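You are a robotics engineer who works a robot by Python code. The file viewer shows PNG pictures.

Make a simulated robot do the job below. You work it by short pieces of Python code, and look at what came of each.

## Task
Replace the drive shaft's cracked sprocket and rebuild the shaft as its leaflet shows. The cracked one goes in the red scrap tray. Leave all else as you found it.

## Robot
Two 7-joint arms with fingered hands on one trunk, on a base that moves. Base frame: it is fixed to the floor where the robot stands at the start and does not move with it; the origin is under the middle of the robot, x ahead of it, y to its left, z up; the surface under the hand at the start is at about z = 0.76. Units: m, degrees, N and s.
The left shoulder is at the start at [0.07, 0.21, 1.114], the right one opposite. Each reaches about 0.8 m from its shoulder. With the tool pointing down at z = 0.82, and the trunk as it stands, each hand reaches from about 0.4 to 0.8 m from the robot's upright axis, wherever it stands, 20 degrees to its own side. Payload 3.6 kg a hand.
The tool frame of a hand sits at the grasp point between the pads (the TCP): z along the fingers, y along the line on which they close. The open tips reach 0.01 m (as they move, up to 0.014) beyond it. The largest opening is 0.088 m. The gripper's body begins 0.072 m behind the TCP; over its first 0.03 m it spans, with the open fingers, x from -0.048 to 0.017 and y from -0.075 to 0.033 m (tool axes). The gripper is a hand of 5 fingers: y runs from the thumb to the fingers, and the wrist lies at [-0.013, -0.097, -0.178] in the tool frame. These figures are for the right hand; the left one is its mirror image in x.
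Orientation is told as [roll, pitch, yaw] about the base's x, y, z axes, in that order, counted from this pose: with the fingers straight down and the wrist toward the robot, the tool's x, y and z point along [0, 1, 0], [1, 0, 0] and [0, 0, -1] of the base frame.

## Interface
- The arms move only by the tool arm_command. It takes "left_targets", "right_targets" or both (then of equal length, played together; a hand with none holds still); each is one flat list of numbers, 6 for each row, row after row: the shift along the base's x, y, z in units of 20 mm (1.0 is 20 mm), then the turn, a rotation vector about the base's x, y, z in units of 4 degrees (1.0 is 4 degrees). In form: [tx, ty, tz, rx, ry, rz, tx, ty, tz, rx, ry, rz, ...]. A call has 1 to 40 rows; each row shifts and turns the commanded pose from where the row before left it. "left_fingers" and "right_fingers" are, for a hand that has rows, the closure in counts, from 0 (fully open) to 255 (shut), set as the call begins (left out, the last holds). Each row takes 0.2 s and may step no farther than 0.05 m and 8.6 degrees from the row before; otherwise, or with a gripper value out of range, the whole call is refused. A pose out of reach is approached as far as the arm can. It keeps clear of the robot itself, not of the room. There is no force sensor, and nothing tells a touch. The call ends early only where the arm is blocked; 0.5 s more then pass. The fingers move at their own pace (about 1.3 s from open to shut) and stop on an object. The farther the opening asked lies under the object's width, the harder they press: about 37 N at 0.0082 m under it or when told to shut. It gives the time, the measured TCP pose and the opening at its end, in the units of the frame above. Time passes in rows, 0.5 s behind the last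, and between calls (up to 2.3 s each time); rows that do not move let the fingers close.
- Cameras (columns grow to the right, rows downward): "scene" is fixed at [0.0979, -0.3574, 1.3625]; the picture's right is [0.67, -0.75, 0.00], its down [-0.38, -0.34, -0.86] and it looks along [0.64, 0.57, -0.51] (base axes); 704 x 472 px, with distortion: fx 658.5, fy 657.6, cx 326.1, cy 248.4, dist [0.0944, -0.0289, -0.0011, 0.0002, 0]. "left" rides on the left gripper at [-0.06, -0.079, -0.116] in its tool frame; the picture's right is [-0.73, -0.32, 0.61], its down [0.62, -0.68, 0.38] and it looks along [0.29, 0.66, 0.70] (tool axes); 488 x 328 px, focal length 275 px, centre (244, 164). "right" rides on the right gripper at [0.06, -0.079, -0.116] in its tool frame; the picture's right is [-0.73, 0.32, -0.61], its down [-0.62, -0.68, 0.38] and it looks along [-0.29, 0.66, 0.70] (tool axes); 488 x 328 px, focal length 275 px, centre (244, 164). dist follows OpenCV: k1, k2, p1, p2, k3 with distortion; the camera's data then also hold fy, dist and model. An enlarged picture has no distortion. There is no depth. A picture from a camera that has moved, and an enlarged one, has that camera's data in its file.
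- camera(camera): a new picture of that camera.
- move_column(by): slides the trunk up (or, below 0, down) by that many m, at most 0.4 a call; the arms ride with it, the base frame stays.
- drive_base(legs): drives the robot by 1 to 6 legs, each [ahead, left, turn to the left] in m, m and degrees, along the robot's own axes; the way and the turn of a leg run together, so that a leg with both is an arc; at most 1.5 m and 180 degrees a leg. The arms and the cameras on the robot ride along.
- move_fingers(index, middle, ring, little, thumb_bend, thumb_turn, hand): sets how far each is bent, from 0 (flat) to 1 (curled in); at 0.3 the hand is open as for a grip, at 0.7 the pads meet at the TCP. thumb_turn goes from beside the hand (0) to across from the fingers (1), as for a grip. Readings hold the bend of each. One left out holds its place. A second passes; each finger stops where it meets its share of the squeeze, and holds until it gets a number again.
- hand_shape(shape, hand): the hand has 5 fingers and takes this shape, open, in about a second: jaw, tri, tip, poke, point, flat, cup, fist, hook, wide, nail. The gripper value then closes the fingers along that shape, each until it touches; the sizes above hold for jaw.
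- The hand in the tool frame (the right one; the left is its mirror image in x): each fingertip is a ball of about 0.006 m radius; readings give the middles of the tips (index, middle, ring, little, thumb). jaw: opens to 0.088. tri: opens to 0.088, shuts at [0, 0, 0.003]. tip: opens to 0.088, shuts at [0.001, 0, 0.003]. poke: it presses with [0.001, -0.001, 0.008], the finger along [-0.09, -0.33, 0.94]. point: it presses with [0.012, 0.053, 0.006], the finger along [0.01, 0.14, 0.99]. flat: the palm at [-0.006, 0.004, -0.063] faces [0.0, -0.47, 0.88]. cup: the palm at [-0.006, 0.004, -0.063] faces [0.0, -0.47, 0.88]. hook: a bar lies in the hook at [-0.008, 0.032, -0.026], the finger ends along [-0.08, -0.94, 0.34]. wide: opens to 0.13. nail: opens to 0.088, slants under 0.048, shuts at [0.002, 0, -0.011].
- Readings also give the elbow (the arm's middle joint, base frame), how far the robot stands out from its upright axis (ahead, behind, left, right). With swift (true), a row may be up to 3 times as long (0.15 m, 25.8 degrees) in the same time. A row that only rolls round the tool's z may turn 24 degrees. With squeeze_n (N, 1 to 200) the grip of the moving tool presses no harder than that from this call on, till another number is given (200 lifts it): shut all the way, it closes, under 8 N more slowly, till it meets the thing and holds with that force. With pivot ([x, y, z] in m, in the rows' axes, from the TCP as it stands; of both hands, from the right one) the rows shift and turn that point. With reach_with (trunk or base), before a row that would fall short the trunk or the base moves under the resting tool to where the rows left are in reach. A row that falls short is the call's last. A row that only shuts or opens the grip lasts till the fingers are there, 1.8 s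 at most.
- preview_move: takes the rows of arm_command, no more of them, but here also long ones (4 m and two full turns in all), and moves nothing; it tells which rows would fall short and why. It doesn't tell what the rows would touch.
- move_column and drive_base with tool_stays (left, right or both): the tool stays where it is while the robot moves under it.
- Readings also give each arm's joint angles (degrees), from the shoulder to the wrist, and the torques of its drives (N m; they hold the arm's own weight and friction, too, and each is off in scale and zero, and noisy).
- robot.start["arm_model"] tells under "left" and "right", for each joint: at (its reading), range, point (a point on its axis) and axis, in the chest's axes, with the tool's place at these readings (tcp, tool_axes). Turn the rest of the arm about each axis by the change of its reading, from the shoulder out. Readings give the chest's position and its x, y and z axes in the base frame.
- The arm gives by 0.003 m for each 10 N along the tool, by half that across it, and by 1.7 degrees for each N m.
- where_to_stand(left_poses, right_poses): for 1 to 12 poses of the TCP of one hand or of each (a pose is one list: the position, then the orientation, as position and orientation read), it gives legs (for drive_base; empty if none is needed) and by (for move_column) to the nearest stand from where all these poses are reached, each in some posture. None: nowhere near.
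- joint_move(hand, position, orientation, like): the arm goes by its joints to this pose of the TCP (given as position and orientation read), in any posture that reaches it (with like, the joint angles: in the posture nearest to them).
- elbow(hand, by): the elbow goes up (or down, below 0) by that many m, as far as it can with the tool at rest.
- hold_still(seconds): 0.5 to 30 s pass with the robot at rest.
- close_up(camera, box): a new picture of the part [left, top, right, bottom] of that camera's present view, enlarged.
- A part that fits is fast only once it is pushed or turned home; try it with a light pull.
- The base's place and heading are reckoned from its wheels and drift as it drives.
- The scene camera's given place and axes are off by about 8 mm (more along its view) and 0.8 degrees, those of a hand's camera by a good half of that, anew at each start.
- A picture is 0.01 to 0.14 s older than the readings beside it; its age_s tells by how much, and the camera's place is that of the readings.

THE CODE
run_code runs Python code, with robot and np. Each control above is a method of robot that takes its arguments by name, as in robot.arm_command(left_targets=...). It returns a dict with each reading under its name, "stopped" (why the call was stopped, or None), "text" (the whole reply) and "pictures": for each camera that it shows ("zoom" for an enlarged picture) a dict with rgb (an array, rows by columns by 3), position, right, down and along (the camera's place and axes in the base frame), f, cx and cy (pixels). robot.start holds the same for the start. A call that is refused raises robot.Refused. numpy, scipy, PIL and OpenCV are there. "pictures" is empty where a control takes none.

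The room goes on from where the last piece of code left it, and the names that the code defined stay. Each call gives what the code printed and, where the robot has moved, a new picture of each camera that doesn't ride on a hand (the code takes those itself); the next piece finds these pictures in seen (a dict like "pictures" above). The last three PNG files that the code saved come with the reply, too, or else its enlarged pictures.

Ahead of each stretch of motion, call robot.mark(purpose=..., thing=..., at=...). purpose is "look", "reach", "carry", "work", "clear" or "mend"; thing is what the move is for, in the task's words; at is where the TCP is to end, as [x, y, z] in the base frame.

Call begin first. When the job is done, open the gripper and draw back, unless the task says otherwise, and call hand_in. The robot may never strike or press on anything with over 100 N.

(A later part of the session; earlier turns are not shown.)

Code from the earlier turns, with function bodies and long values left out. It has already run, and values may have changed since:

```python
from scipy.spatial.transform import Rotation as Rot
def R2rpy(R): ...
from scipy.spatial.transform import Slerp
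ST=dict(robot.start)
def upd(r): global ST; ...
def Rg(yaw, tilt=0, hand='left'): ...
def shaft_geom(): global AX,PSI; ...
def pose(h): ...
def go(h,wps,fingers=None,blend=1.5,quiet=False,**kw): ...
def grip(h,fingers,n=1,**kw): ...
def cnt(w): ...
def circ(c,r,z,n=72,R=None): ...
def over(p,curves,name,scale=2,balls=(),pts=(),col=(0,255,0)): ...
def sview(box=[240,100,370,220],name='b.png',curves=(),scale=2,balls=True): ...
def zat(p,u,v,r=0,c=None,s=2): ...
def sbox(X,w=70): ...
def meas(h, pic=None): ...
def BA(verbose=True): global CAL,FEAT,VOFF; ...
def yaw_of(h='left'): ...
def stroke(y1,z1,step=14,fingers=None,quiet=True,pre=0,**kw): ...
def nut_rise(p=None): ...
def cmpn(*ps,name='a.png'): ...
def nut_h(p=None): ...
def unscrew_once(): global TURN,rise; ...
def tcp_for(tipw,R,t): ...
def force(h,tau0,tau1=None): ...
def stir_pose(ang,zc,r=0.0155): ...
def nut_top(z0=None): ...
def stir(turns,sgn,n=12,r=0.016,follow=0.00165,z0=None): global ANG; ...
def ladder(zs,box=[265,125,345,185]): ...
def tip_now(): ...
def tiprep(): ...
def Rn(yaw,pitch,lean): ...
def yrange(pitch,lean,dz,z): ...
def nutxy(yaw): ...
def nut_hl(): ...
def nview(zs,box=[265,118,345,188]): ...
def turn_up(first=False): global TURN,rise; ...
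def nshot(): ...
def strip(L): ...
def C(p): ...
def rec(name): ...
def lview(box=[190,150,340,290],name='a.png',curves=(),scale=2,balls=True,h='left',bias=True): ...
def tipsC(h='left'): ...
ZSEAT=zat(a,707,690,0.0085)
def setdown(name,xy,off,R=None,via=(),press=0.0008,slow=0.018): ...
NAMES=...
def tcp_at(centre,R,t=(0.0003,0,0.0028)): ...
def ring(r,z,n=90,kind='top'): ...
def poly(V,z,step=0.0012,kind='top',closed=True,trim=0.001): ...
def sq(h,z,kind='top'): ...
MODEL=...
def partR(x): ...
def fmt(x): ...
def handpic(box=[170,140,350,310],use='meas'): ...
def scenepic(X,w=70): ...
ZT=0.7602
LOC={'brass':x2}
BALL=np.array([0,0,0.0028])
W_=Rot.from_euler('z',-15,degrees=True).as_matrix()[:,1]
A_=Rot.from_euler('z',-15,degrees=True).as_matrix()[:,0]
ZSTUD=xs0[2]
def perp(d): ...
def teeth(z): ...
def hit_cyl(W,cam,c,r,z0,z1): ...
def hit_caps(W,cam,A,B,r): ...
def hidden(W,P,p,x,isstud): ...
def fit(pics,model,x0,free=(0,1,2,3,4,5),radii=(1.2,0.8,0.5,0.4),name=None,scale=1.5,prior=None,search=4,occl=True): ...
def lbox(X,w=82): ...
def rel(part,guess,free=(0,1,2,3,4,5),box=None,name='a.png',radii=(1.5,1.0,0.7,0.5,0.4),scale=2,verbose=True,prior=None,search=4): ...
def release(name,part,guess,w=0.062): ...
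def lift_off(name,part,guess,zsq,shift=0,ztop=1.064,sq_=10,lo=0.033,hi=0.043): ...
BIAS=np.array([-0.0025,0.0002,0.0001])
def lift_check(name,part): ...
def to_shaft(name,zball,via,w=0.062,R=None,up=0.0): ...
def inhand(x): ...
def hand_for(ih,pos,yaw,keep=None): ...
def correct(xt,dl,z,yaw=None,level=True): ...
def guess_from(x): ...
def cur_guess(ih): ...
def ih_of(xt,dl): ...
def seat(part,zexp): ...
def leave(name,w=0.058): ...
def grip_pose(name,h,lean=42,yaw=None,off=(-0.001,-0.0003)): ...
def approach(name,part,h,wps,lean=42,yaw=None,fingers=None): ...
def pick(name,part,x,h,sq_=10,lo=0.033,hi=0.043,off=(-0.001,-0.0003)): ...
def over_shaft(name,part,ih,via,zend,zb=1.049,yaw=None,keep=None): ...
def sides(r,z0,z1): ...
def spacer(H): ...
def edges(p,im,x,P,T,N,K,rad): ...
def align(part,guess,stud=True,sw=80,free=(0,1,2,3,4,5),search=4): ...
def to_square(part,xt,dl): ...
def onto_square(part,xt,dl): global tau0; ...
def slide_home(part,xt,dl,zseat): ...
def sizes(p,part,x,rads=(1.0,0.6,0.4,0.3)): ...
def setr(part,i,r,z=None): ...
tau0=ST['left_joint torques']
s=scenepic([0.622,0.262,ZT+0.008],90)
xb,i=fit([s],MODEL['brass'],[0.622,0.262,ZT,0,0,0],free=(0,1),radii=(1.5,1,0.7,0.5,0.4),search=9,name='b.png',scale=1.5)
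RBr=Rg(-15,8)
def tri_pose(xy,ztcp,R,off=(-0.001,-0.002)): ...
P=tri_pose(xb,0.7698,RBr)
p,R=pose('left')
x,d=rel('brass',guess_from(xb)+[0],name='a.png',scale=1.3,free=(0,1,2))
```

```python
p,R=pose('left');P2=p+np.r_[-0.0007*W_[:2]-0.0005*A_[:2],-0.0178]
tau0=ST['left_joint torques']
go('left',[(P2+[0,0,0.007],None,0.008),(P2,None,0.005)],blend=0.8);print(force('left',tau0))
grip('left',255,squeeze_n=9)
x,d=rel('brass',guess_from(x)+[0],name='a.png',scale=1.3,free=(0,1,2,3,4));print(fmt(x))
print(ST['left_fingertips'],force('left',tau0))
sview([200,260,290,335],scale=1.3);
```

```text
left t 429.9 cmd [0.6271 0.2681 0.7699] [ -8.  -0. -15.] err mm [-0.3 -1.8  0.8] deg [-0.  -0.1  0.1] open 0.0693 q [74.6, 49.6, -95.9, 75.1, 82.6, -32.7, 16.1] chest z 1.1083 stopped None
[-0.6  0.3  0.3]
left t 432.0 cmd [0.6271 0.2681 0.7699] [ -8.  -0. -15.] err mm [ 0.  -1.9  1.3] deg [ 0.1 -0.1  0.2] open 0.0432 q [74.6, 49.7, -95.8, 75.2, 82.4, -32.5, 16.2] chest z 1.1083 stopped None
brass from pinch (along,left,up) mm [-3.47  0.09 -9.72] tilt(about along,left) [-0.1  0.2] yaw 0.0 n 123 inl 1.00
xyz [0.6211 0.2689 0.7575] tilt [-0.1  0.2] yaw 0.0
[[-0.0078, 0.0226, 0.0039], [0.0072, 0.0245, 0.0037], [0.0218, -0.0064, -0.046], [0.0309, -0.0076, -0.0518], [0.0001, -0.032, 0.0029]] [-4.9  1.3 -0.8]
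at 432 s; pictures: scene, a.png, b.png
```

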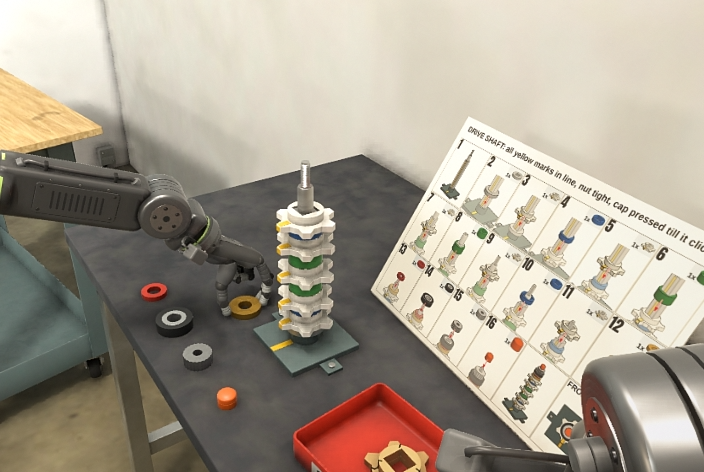

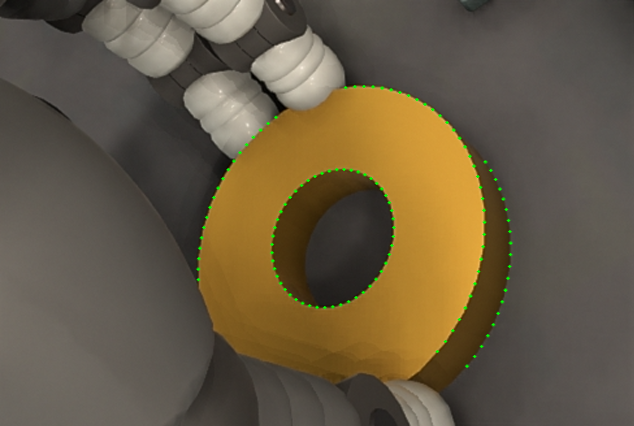

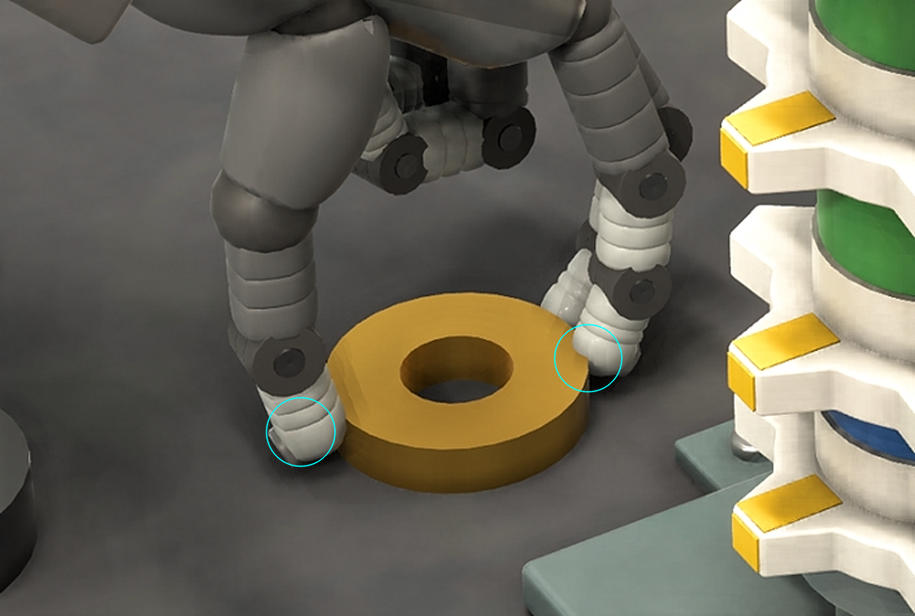

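```python
ih=inhand(x)
robot.mark(purpose='carry',thing='brass washer',at=[0.633,0.152,0.983])
p,R=pose('left')
go('left',[(p+[0,0,0.012],None,0.008)],blend=0.8)
x,d=rel('brass',cur_guess(ih),name='a.png',scale=1.3,free=(0,1,2,3,4));print(fmt(x))
print(ST['left_fingertips'])
sview([200,250,290,330],scale=1.3);
```

```text
left t 433.3 cmd [0.6271 0.2681 0.7819] [ -8.  -0. -15.] err mm [-2.1 -2.9 -1.1] deg [-0.   0.   0.2] open 0.0368 q [75.5, 50.5, -95.5, 76.6, 82.2, -33.9, 16.9] chest z 1.1083 stopped None
brass from pinch (along,left,up) mm [-4.58 -0.45 -9.39] tilt(about along,left) [-1.   0.4] yaw -0.0 n 119 inl 0.98
xyz [0.6199 0.2686 0.7698] tilt [-0.9  0.6] yaw -0.0
[[-0.007, 0.0201, 0.0027], [0.0077, 0.0198, 0.0031], [0.0211, -0.0061, -0.0536], [0.0293, -0.0057, -0.0571], [-0.0002, -0.0313, 0.0018]]
at 433 s; pictures: scene, a.png, b.png
```

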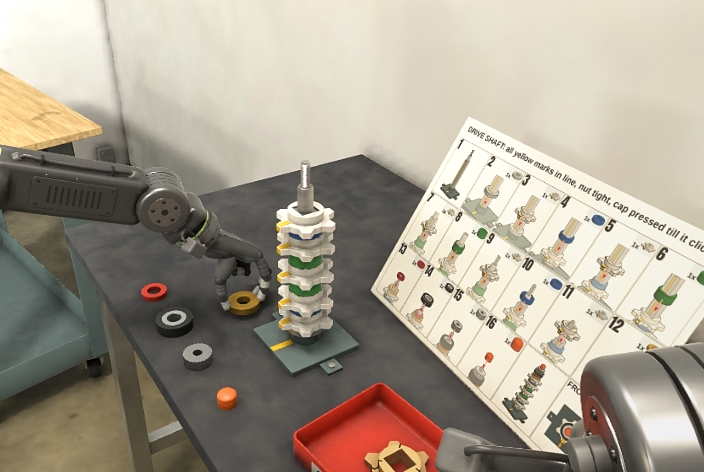

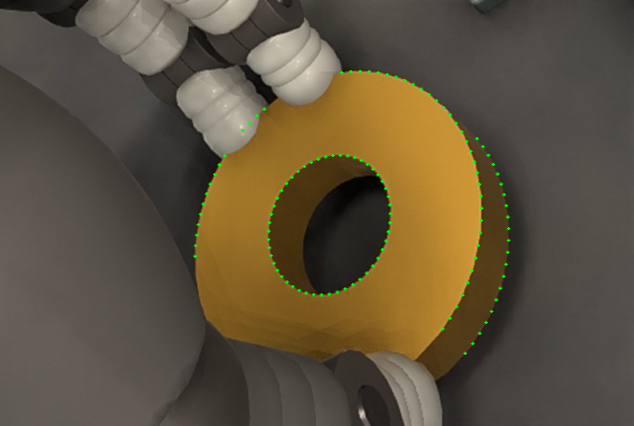

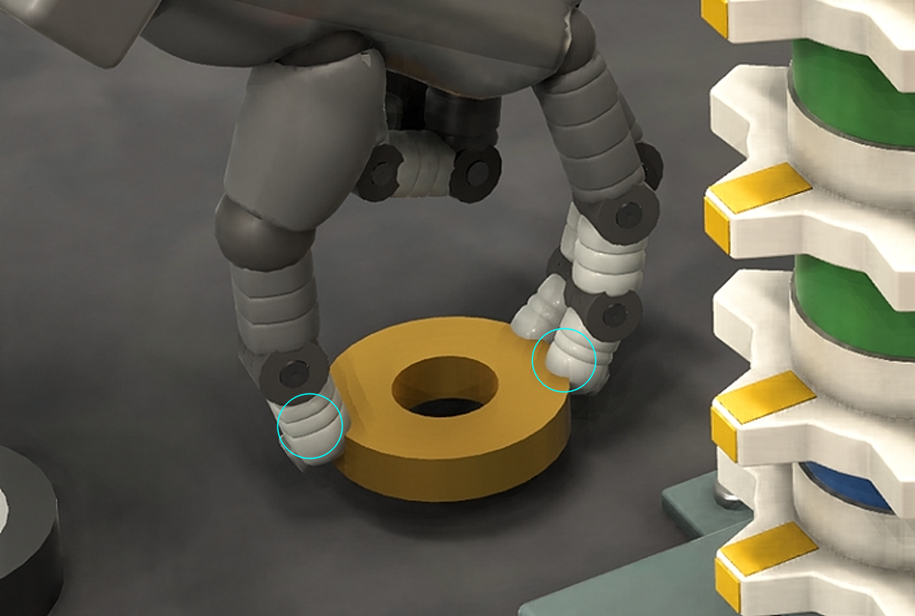

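```python
ih=inhand(x)
upd(robot.hold_still(seconds=1.5))
x,d=rel('brass',cur_guess(ih),name='a.png',scale=1.3,free=(0,1,2,3,4));print(fmt(x))
print(ST['left_opening'],ST['left_fingertips'])
sview([222,278,274,322],scale=1.5,balls=False);
```

```text
brass from pinch (along,left,up) mm [-4.63 -0.59 -9.39] tilt(about along,left) [-1.6  0.2] yaw -0.0 n 118 inl 0.99
xyz [0.6198 0.2685 0.7698] tilt [-1.5  0.6] yaw -0.0
0.0369 [[-0.007, 0.0201, 0.0027], [0.0077, 0.0198, 0.0031], [0.0206, -0.0053, -0.0548], [0.0296, -0.005, -0.0589], [-0.0006, -0.0308, 0.0037]]
at 435 s; pictures: scene, a.png, b.png
```

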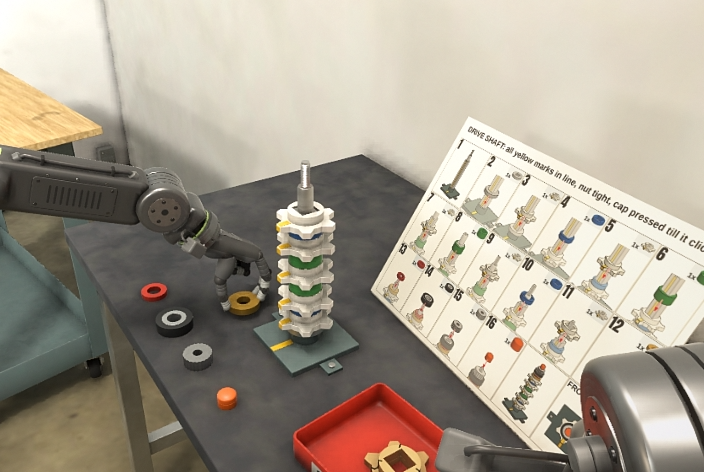

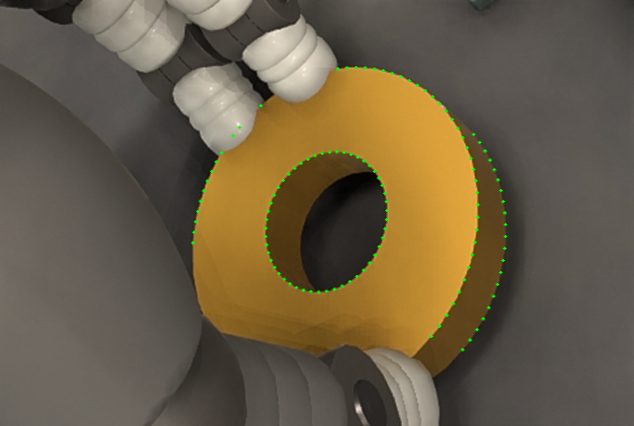

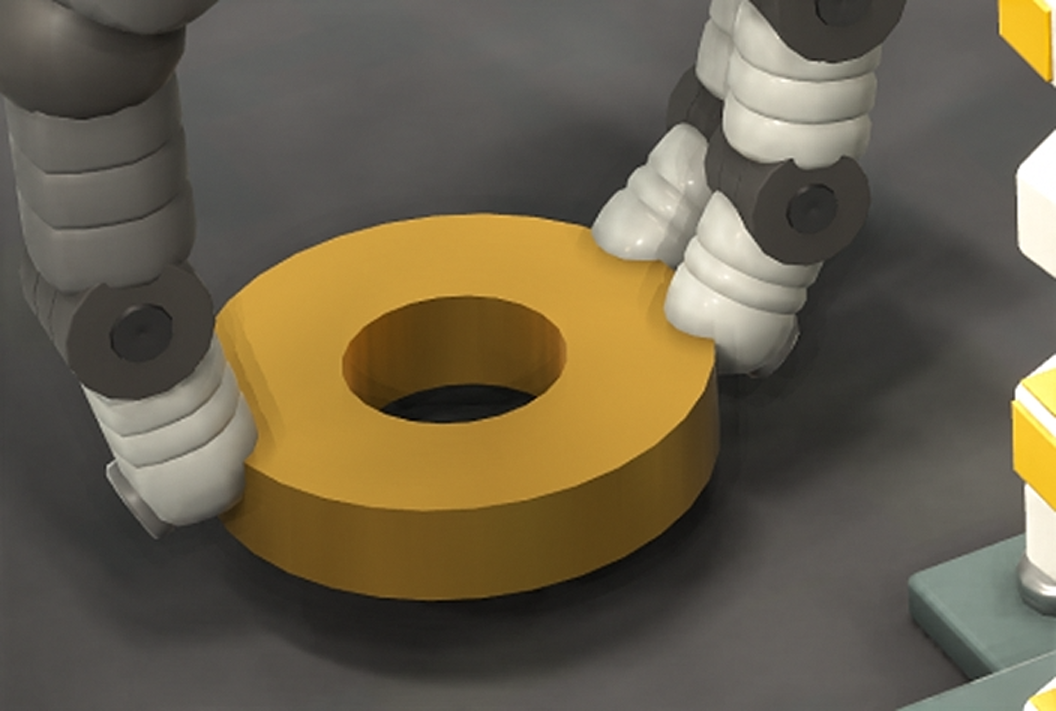

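```python
ih=inhand(x)
def carry_round(name,ih,via,zend,zb=1.046,v=0.035):
    t,Q=ih;p,R=pose('left');M=R@Q;yaw=np.degrees(np.arctan2(M[1,0],M[0,0]))+(-15-R2rpy(R)[2])
    P1,R1=hand_for(ih,[*AX,zb],yaw)
    robot.mark(purpose='carry',thing=NAMES[name],at=list((P1+BIAS+[0,0,zend-zb]).round(3)))
    sl=Slerp([0,1],Rot.from_matrix([R,R1]))
    go('left',[(p+[0,0,0.035],None,0.018)]+[([w[0],w[1],w[2] if w[2] else P1[2]+0.004],sl(w[3]).as_matrix(),v) for w in via]+[(P1+[0,0,0.004],R1,0.03),(P1,None,0.01)])
    return align(name,cur_guess(ih),stud=False)
xt,dl=carry_round('brass',ih,[(0.63,0.262,1.0,0.5),(0.633,0.215,None,0.9)],0.9728)
```

```text
left t 438.8 cmd [0.6382 0.1496 1.0581] [ -6.4  -0.2 -15. ] err mm [-1.6 -2.3 -0.4] deg [-0.1  0.3 -0.2] open 0.0361 q [103.1, 38.7, -87.8, 80.7, 85.9, -66.3, 31.4] chest z 1.1112 stopped None
brass in pinch [-4.2 -1.  -9.7] hand off [ 1.2 -0.9  0.6] readings [ 0.5 -1.8 -0.2] inl [(135, 0.98), (152, 0.99)]
 PART FROM AXIS mm [ 1.42 -1.64] z 1.0464 tilt [-1.1  0.2] yaw -0.0
at 439 s; pictures: scene, a.png
```

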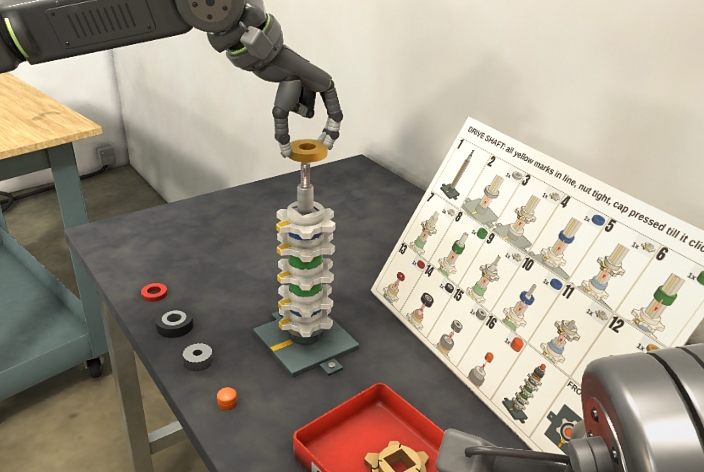

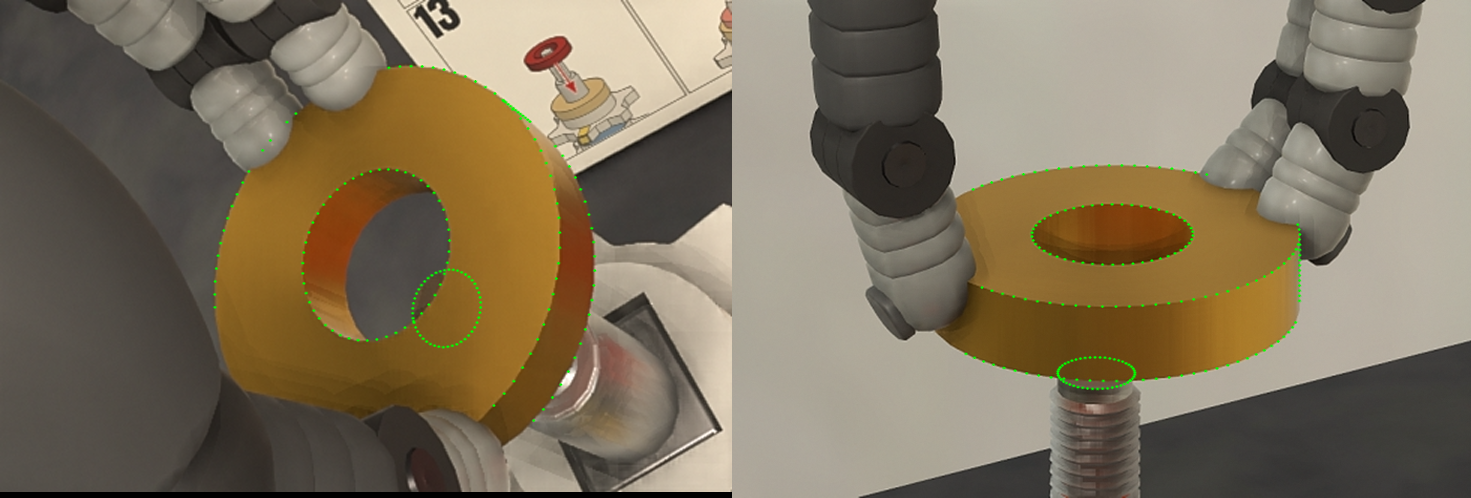

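```python
def to_seat(part,xt,dl,z=1.0095):
    ih=ih_of(xt,dl);P2,R2=correct(xt,dl,z)
    go('left',[(np.r_[P2[:2],P2[2]+(1.041-z)],R2,0.005,2),(P2+[0,0,0.008],None,0.01),(P2,None,0.006)],blend=1)
    return align(part,cur_guess(ih))
xt,dl=to_seat('brass',xt,dl)
```

```text
left t 440.4 cmd [0.6367 0.151  1.0213] [ -5.3  -0.  -15. ] err mm [-2.8 -1.6  0.8] deg [-0.2  0.1  0.1] open 0.0361 q [101.9, 40.0, -91.4, 83.9, 83.4, -62.5, 34.1] chest z 1.1084 stopped None
 stud says hand off [ 1.72 -0.72  1.1 ] n 46 inl 0.80
brass in pinch [-4.3 -0.8 -9.7] hand off [ 0.8 -1.   2.2] readings [-0.4 -1.5  1.2] inl [(119, 0.97), (131, 0.98)]
 PART FROM AXIS mm [-0.47 -0.1 ] z 1.0111 tilt [-0.1 -0.1] yaw -0.0
at 440 s; pictures: scene, c.png, a.png
```

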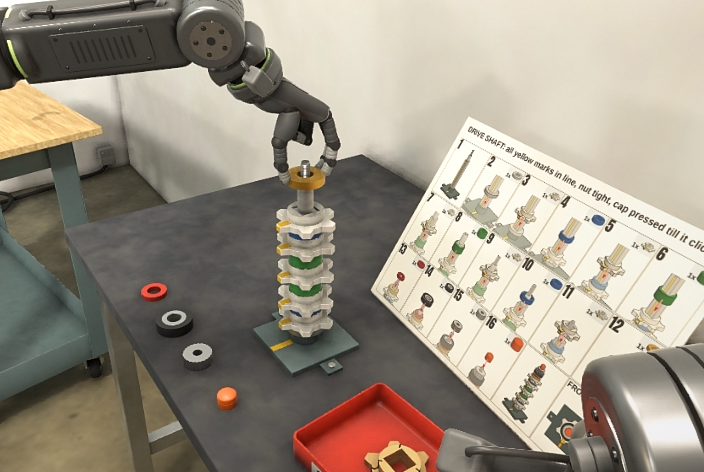

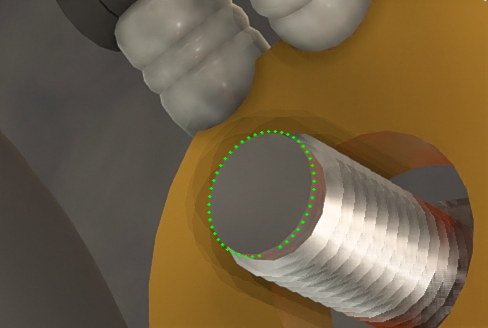

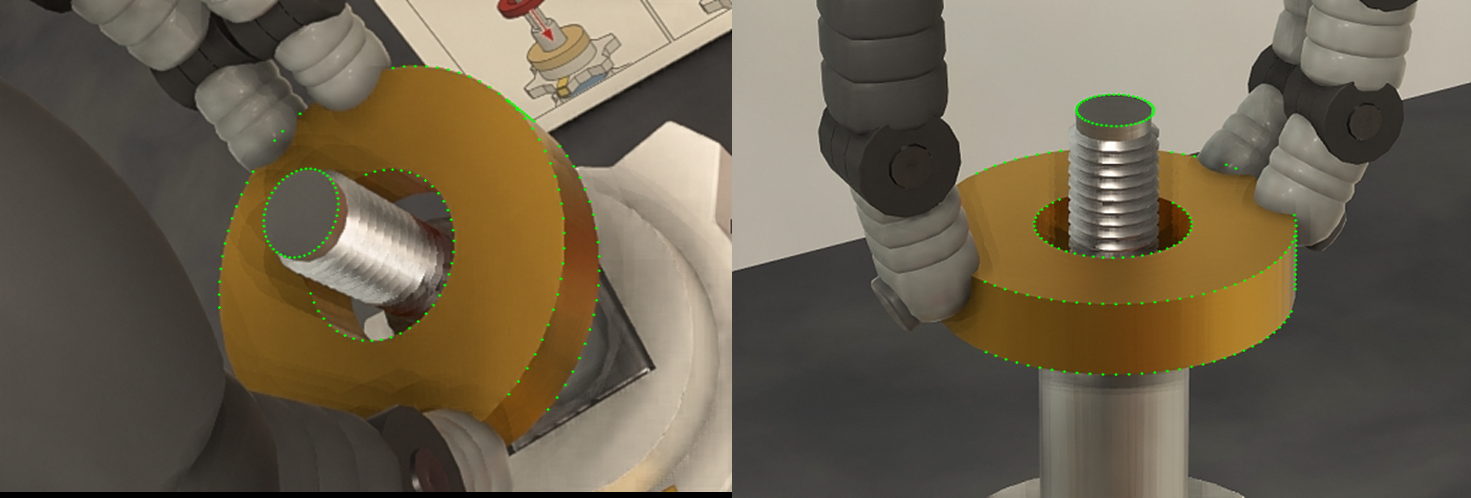

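```python
def onto_seat(part,xt,dl,z=0.999):
    global tau0
    ih=ih_of(xt,dl);P3,R3=correct(xt,dl,1.008);tau0=ST['left_joint torques']
    go('left',[(P3,R3,0.002,1),(P3+[0,0,z-1.008],None,0.003)],blend=0.8);print('force',force('left',tau0))
    return align(part,cur_guess(ih))
xt,dl=onto_seat('brass',xt,dl)
```

```text
left t 441.9 cmd [0.6372 0.151  1.0092] [ -5.3   0.1 -15. ] err mm [-3.2 -0.7  1.5] deg [-0.4  0.   0.1] open 0.0361 q [100.6, 40.3, -91.7, 84.3, 82.5, -61.4, 34.5] chest z 1.1084 stopped None
force [ 0.  -0.   0.1]
 stud says hand off [2.37 0.18 2.05] n 28 inl 1.00
brass in pinch [ -3.8  -0.5 -10.9] hand off [1.4 0.  2.8] readings [-0.1 -0.6  1.7] inl [(108, 0.73), (132, 0.98)]
 PART FROM AXIS mm [1.2  1.21] z 0.9984 tilt [-0.  -0.2] yaw -0.0
at 442 s; pictures: scene, c.png, a.png
```

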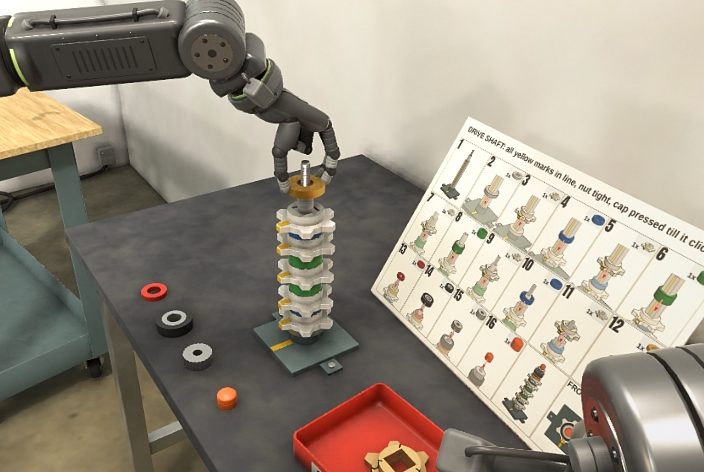

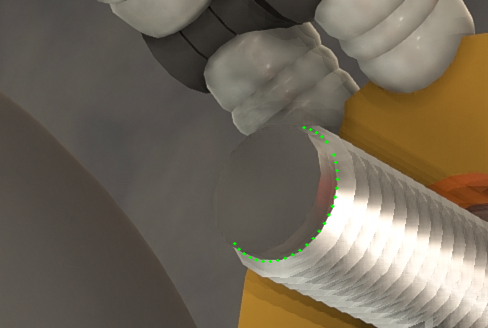

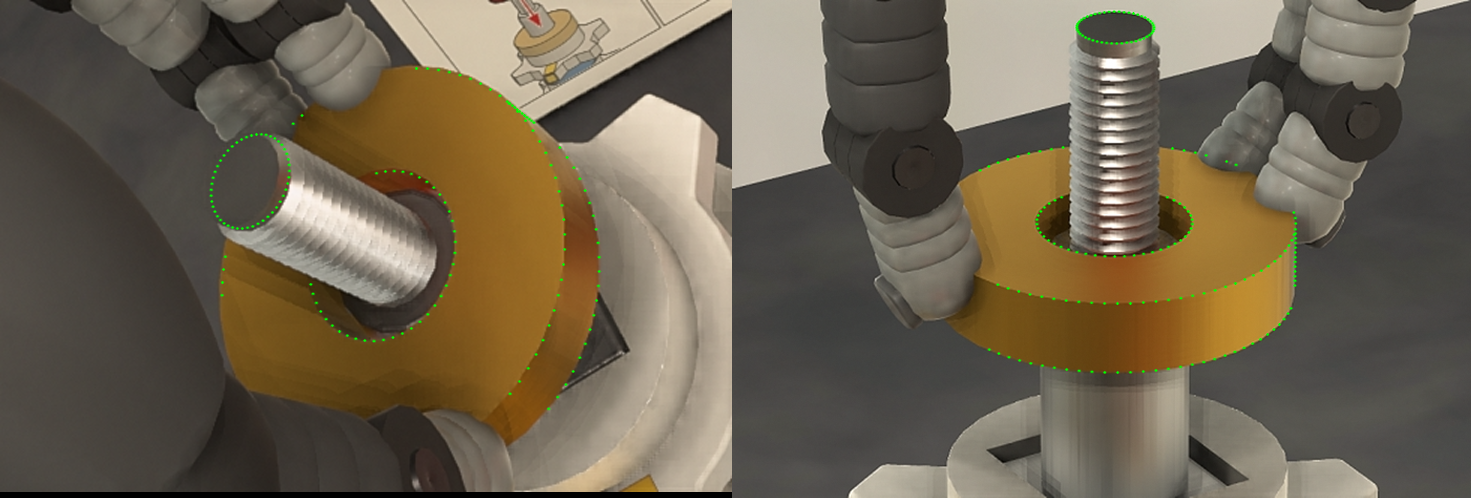

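```python
sview([250,90,360,220],curves=[circ(AX,0.006,ZSTUD+0.027),circ(AX,0.006,ZSTUD+0.0135)],scale=1.6)
lview(None,curves=[circ(AX,0.006,ZSTUD+0.027),circ(AX,0.006,ZSTUD+0.0135)],scale=2);
xs,i=fit([scenepic([*AX,1.005],80)],MODEL['brass'],[*AX,0.9995,0,0,0],free=(0,1,2),radii=(1,0.7,0.5,0.4),search=0,prior=[2e-4,2e-4,1e-2,1,1,0.1]);print(fmt(xs),i)
```

```text
xyz [0.631  0.1506 0.9992] tilt [0. 0.] yaw 0.0 n 120 inl 0.97
at 442 s; pictures: b.png, a.png
```

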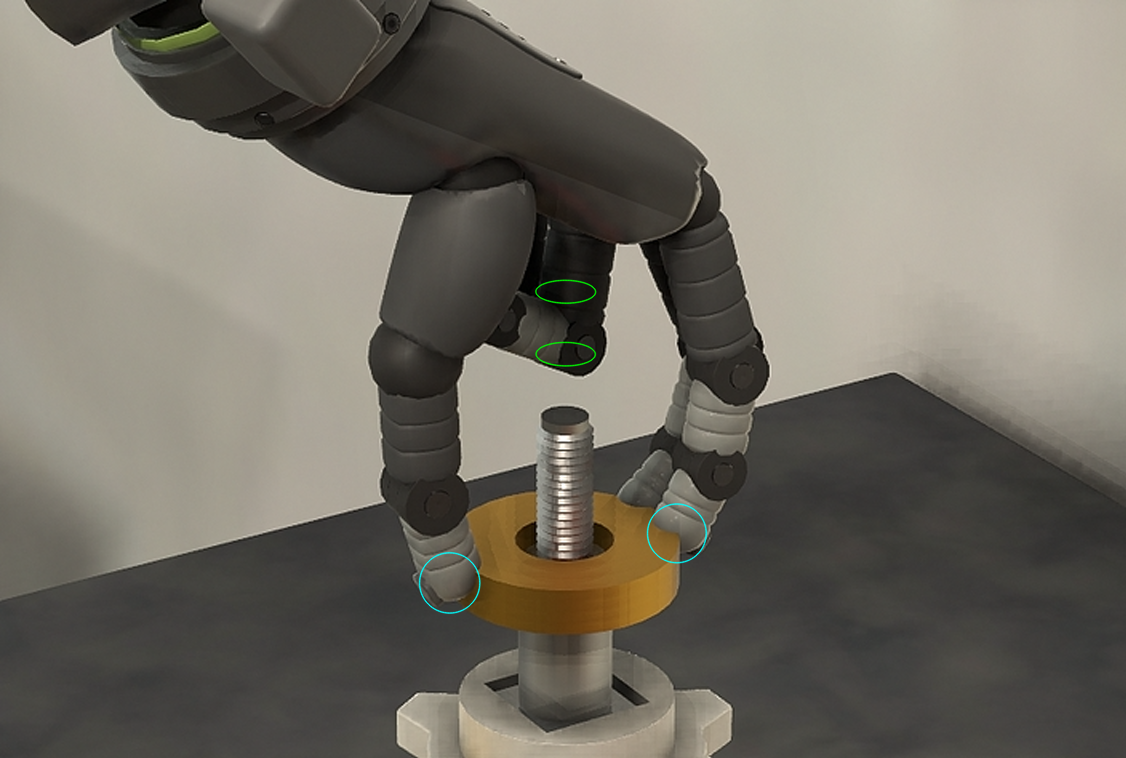

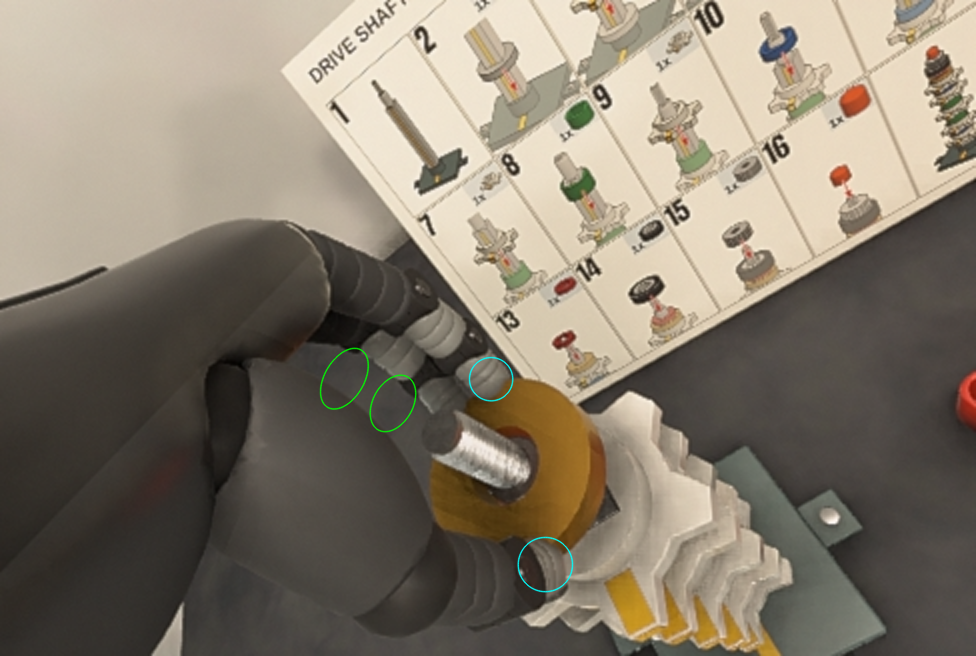

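```python
def down_home(part,znow,zseat):
    p,R=pose('left');dz=zseat-znow
    go('left',([(p+[0,0,dz+0.007],None,0.007)] if dz<-0.012 else [])+[(p+[0,0,dz],None,0.004)],blend=1);print('force',force('left',tau0))
    return seat(part,zseat)
xs=down_home('brass',0.9992,0.9727)
```

```text
left t 443.4 cmd [0.6372 0.151  0.9827] [ -5.3   0.1 -15. ] err mm [-2.5 -0.7  1.2] deg [-0.4 -0.1  0.1] open 0.0361 q [97.9, 40.7, -92.3, 85.4, 79.9, -58.9, 35.7] chest z 1.1084 stopped None
force [-0.3 -0.5 -2.2]
seat: height over expected 0.24 mm xyz [0.6312 0.1503 0.9729] tilt [0. 0.] yaw -15.3 n 95 inl 0.99
at 443 s; pictures: scene, b.png
```

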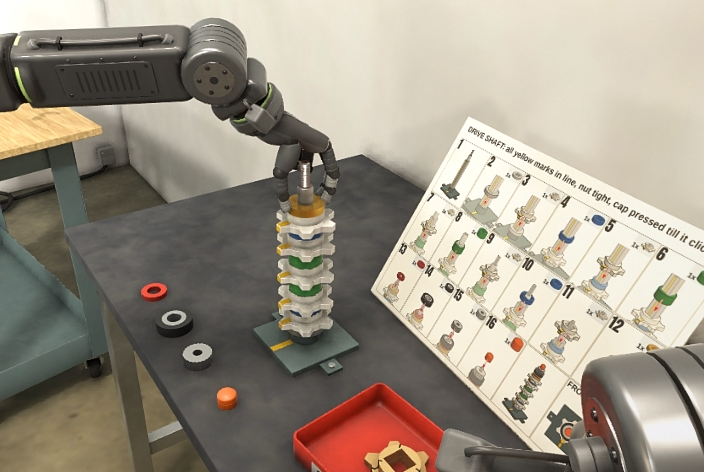

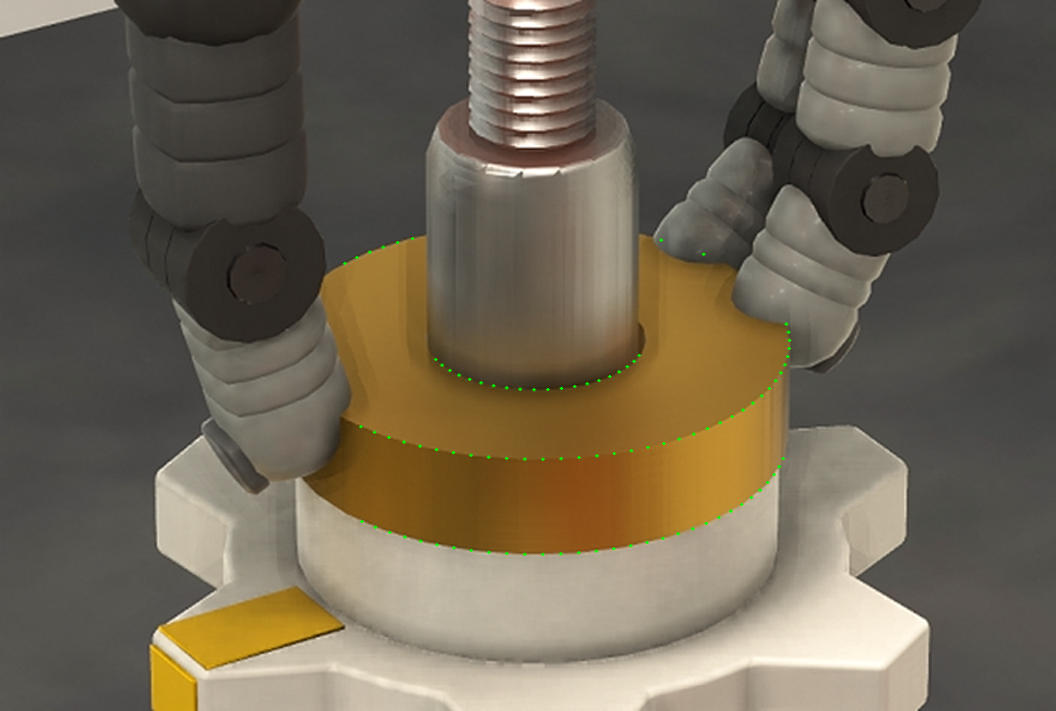

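```python
def leave_tri(name,w,up=0.03):
    p,R=pose('left');robot.mark(purpose='clear',thing=NAMES[name],at=list((p+[0,0,up+0.015]+0.06*W_).round(3)))
    grip('left',cnt(w),quiet=True)
    return [(p+[0,0,up],None,0.015),(p+[0,0,up+0.015]+0.06*W_,None,0.025)]
def approach_tri(name,ztcp,wps,R,fingers=None,off=(-0.002,-0.0005),hover=0.018):
    P=tri_pose(LOC[name],ztcp,R,off);robot.mark(purpose='reach',thing=NAMES[name],at=list((P+BIAS).round(3)))
    go('left',list(wps)+[(P+[0,0,0.06],R),(P+[0,0,hover],R,0.02)],fingers=fingers)
    x,d=rel(name,guess_from(LOC[name])+[0],name='a.png',scale=1.3,free=(0,1,2));print(fmt(x),'was',fmt(LOC[name]));print(ST['left_fingertips'],tipsC()[[0,1,4]]);return x
wps=leave_tri('brass',0.060)
x=approach_tri('red',0.7692,wps+[([0.60,0.32,0.96],Rg(-15,3))],Rg(-15,2))
sview([110,230,210,325],scale=1.3);
```

```text
left t 449.4 cmd [0.5606 0.3991 0.7871] [ -2.   0. -15.] err mm [-2.3 -0.4 -0.9] deg [-0.   0.   0.2] open 0.0601 q [76.1, 69.4, -98.0, 84.3, 89.0, -31.5, 0.2] chest z 1.1086 stopped None
red from pinch (along,left,up) mm [ -3.65   0.49 -24.89] tilt(about along,left) [0. 0.] yaw 0.0 n 167 inl 0.98
xyz [0.5547 0.4006 0.7595] tilt [0. 0.] yaw 0.0 was xyz [0.556  0.3992 0.7602] tilt [0. 0.] yaw 0.0
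[[-0.0067, 0.0361, 0.0026], [0.0077, 0.0355, 0.0033], [0.0206, -0.0059, -0.047], [0.0308, -0.0069, -0.0517], [0.0005, -0.0374, 0.0028]] [[0.5912 0.3834 0.7848]
 [0.5943 0.3974 0.7836]
 [0.5221 0.4094 0.7844]]
at 449 s; pictures: scene, a.png, b.png
```

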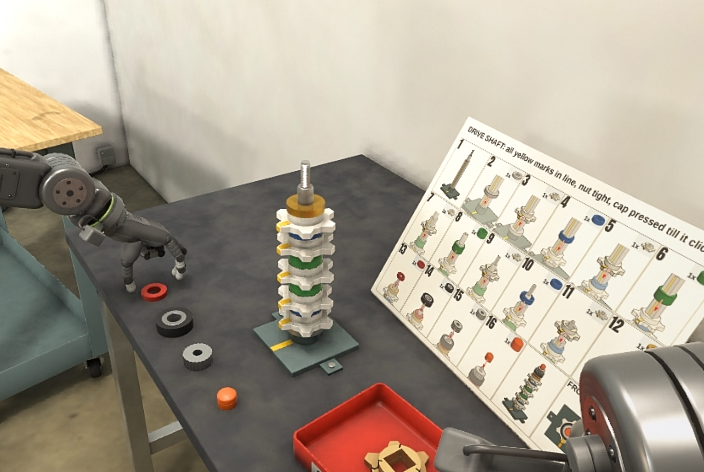

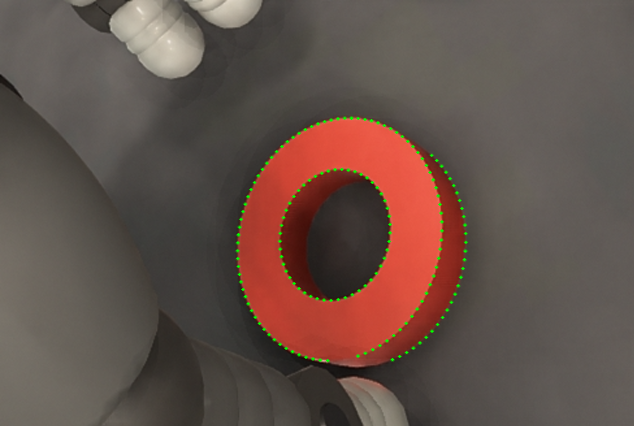

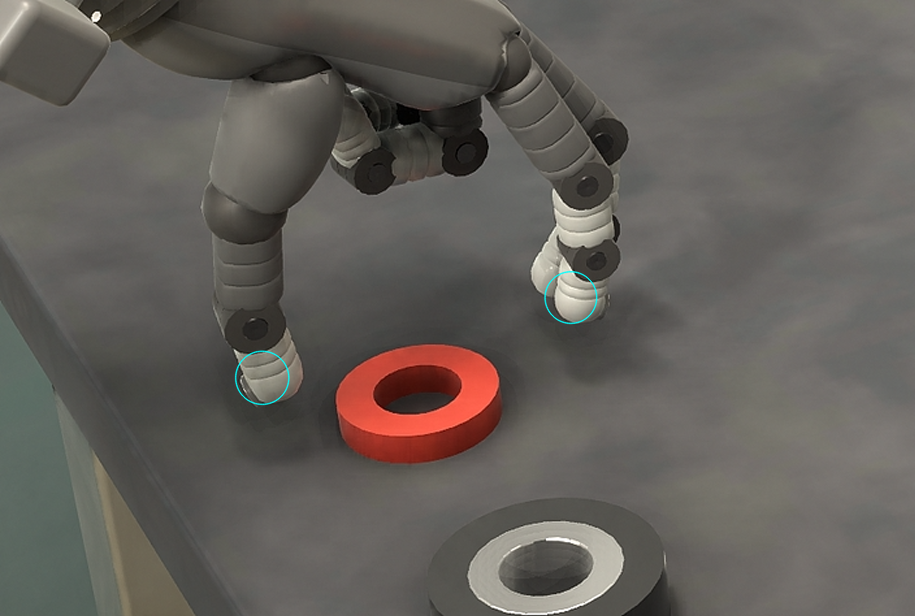

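```python
def pick_tri(name,x,h,sq_,lo,hi,off=(-0.002,0.0),lift=0.012):
    global tau0
    p,R=pose('left');E=Rot.from_euler('z',R2rpy(R)[2],degrees=True).as_matrix()
    P=p+(x[:3]+[0,0,h]-E@[off[0],off[1],0])-(p+BIAS+R@BALL);tau0=ST['left_joint torques']
    go('left',[(P+[0,0,0.007],None,0.008),(P,None,0.005)],blend=0.8);print('force',force('left',tau0))
    grip('left',255,squeeze_n=sq_)
    x,d=rel(name,guess_from(x)+[0],name='c.png',scale=1,free=(0,1,2,3,4));print(ST['left_fingertips'],force('left',tau0))
    assert lo<ST['left_opening']<hi,'opening'
    ih=inhand(x)
    if lift:
        robot.mark(purpose='carry',thing=NAMES[name],at=[0.633,0.152,round(ZSEAT[name]+h+0.003,3)])
        go('left',[(P+[0,0,lift],None,0.008)],blend=0.8)
        x,d=rel(name,cur_guess(ih),name='a.png',scale=1.3,free=(0,1,2,3,4));print(ST['left_fingertips'])
    return inhand(x)
ZSEAT={'red':0.9829,'bearing':0.991,'nut':1.017}
ih=pick_tri('red',x,0.0061,8,0.026,0.038)
sview([125,255,190,315],scale=1.3);
```

```text
left t 450.5 cmd [0.5591 0.4    0.7683] [ -2.   0. -15.] err mm [-2.7 -0.2  1.4] deg [-0.  -0.1  0.2] open 0.0601 q [73.8, 68.6, -98.1, 82.8, 89.5, -29.2, -0.9] chest z 1.1086 stopped None
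force [-0.9  0.  -2. ]
left t 452.0 cmd [0.5591 0.4    0.7683] [ -2.   0. -15.] err mm [-2.1 -0.6  1.7] deg [-0.1 -0.2  0.1] open 0.0363 q [73.8, 68.5, -98.1, 82.8, 89.4, -29.0, -0.8] chest z 1.1086 stopped None
red from pinch (along,left,up) mm [-0.63 -0.24 -8.75] tilt(about along,left) [ 0.1 -0.1] yaw 0.0 n 125 inl 1.00
[[-0.0073, 0.0202, 0.0035], [0.0069, 0.029, 0.0027], [0.0206, -0.0059, -0.047], [0.0308, -0.0069, -0.0517], [0.0006, -0.0254, 0.0028]] [-3.6  0.8 -1.1]
left t 453.3 cmd [0.5591 0.4    0.7803] [ -2.   0. -15.] err mm [-1.6 -1.5  0.4] deg [ 0.1 -0.   0.1] open 0.028 q [74.8, 69.2, -97.5, 83.9, 88.9, -30.8, -0.1] chest z 1.1085 stopped None
red from pinch (along,left,up) mm [ -0.91   0.22 -18.77] tilt(about along,left) [ 0.3 -0.3] yaw -0.0 n 121 inl 0.98
[[-0.0079, 0.0215, 0.0042], [0.0078, 0.0119, 0.0039], [0.0206, -0.0059, -0.047], [0.0308, -0.0069, -0.0517], [-0.0007, -0.0258, 0.0034]]
at 454 s; pictures: scene, c.png, a.png, b.png
```

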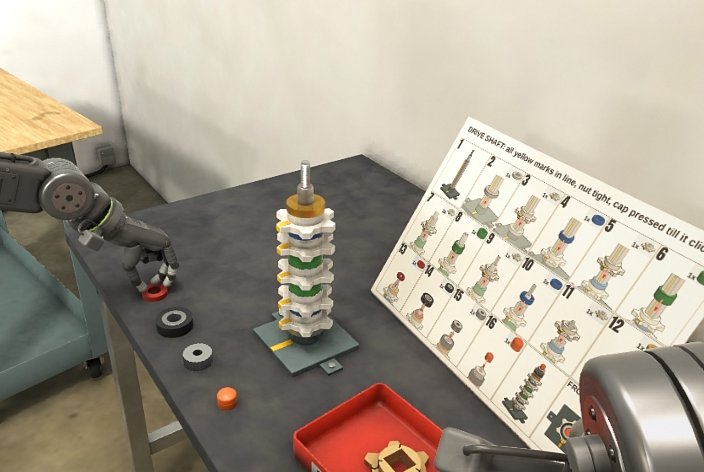

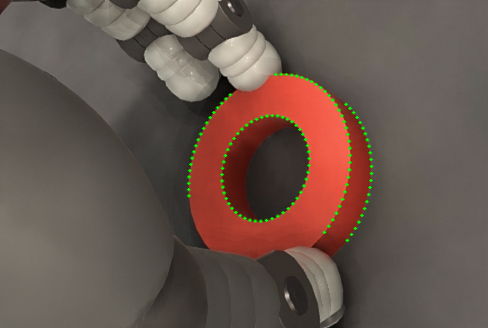

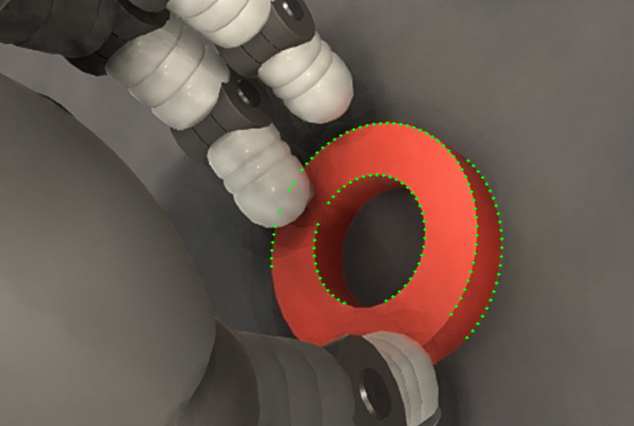

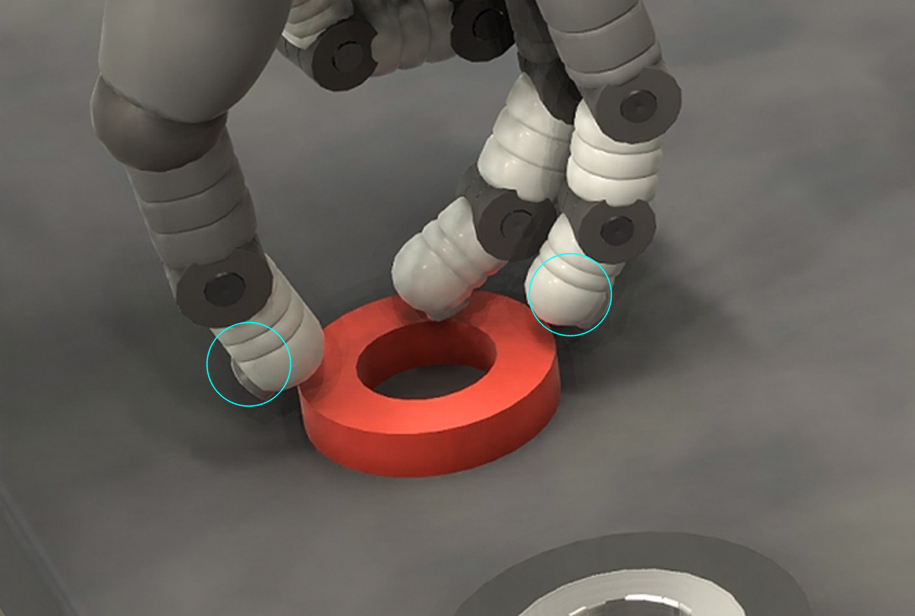

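```python
p,R=pose('left')
robot.mark(purpose='mend',thing='red washer',at=[0.557,0.400,0.770])
grip('left',cnt(0.048));print(ST['left_fingertips'])
x,d=rel('red',[-0.0009,0.0003,-0.0188,0],name=None,free=(0,1,2))
tau0=ST['left_joint torques']
P=np.r_[p[:2]+0.0005*A_[:2]*0,0.7690]
go('left',[(P+[0,0,0.005],None,0.007),(P,None,0.004)],blend=0.8);print('force',force('left',tau0))
grip('left',255,squeeze_n=10);print(ST['left_fingertips'],force('left',tau0))
grip('left',None,n=4);print(ST['left_fingertips'],force('left',tau0))
x,d=rel('red',guess_from(x)+[0],name='a.png',scale=1.3,free=(0,1,2,3,4))
sview([125,255,190,315],scale=1.3);
```

```text
left t 455.1 cmd [0.5591 0.4    0.7803] [ -2.   0. -15.] err mm [-2.1 -1.3  0.6] deg [ 0.1 -0.   0.1] open 0.0476 q [74.8, 69.3, -97.5, 84.1, 88.8, -30.8, 0.0] chest z 1.1086 stopped None
[[-0.007, 0.0298, 0.0045], [0.0072, 0.03, 0.003], [0.0214, -0.0059, -0.046], [0.0308, -0.0069, -0.0517], [0.0, -0.0304, 0.0035]]
red from pinch (along,left,up) mm [ -0.77   0.02 -18.45] tilt(about along,left) [0. 0.] yaw 0.0 n 143 inl 1.00
left t 456.1 cmd [0.5591 0.4    0.769 ] [ -2.   0. -15.] err mm [-2.4 -0.4  1.8] deg [ 0.1 -0.   0.1] open 0.048 q [73.6, 68.6, -97.6, 82.9, 89.3, -29.5, -0.7] chest z 1.1086 stopped None
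force [ 0.9  0.1 -2. ]
left t 457.6 cmd [0.5591 0.4    0.769 ] [ -2.   0. -15.] err mm [-2.6 -0.4  1.5] deg [ 0.1 -0.   0.1] open 0.0293 q [73.5, 68.6, -97.6, 82.9, 89.2, -29.4, -0.7] chest z 1.1085 stopped None
[[-0.0077, 0.0198, 0.004], [0.0078, 0.0194, 0.0026], [0.0203, -0.0063, -0.0484], [0.0299, -0.0067, -0.0529], [-0.0002, -0.0216, 0.0023]] [-0.2  0.2 -0.2]
left t 458.5 cmd [0.5591 0.4    0.769 ] [ -2.   0. -15.] err mm [-2.5 -0.5  1.7] deg [ 0.1 -0.   0.1] open 0.0286 q [73.5, 68.6, -97.6, 82.9, 89.2, -29.5, -0.7] chest z 1.1086 stopped None
[[-0.0077, 0.0198, 0.004], [0.0078, 0.0194, 0.0026], [0.0208, -0.0046, -0.0551], [0.0297, -0.0063, -0.0577], [-0.0002, -0.0216, 0.0023]] [-0.  -0.2 -0.2]
red from pinch (along,left,up) mm [ 0.94 -0.54 -8.69] tilt(about along,left) [1.1 0.5] yaw 0.0 n 103 inl 0.99
at 459 s; pictures: scene, a.png, b.png
```

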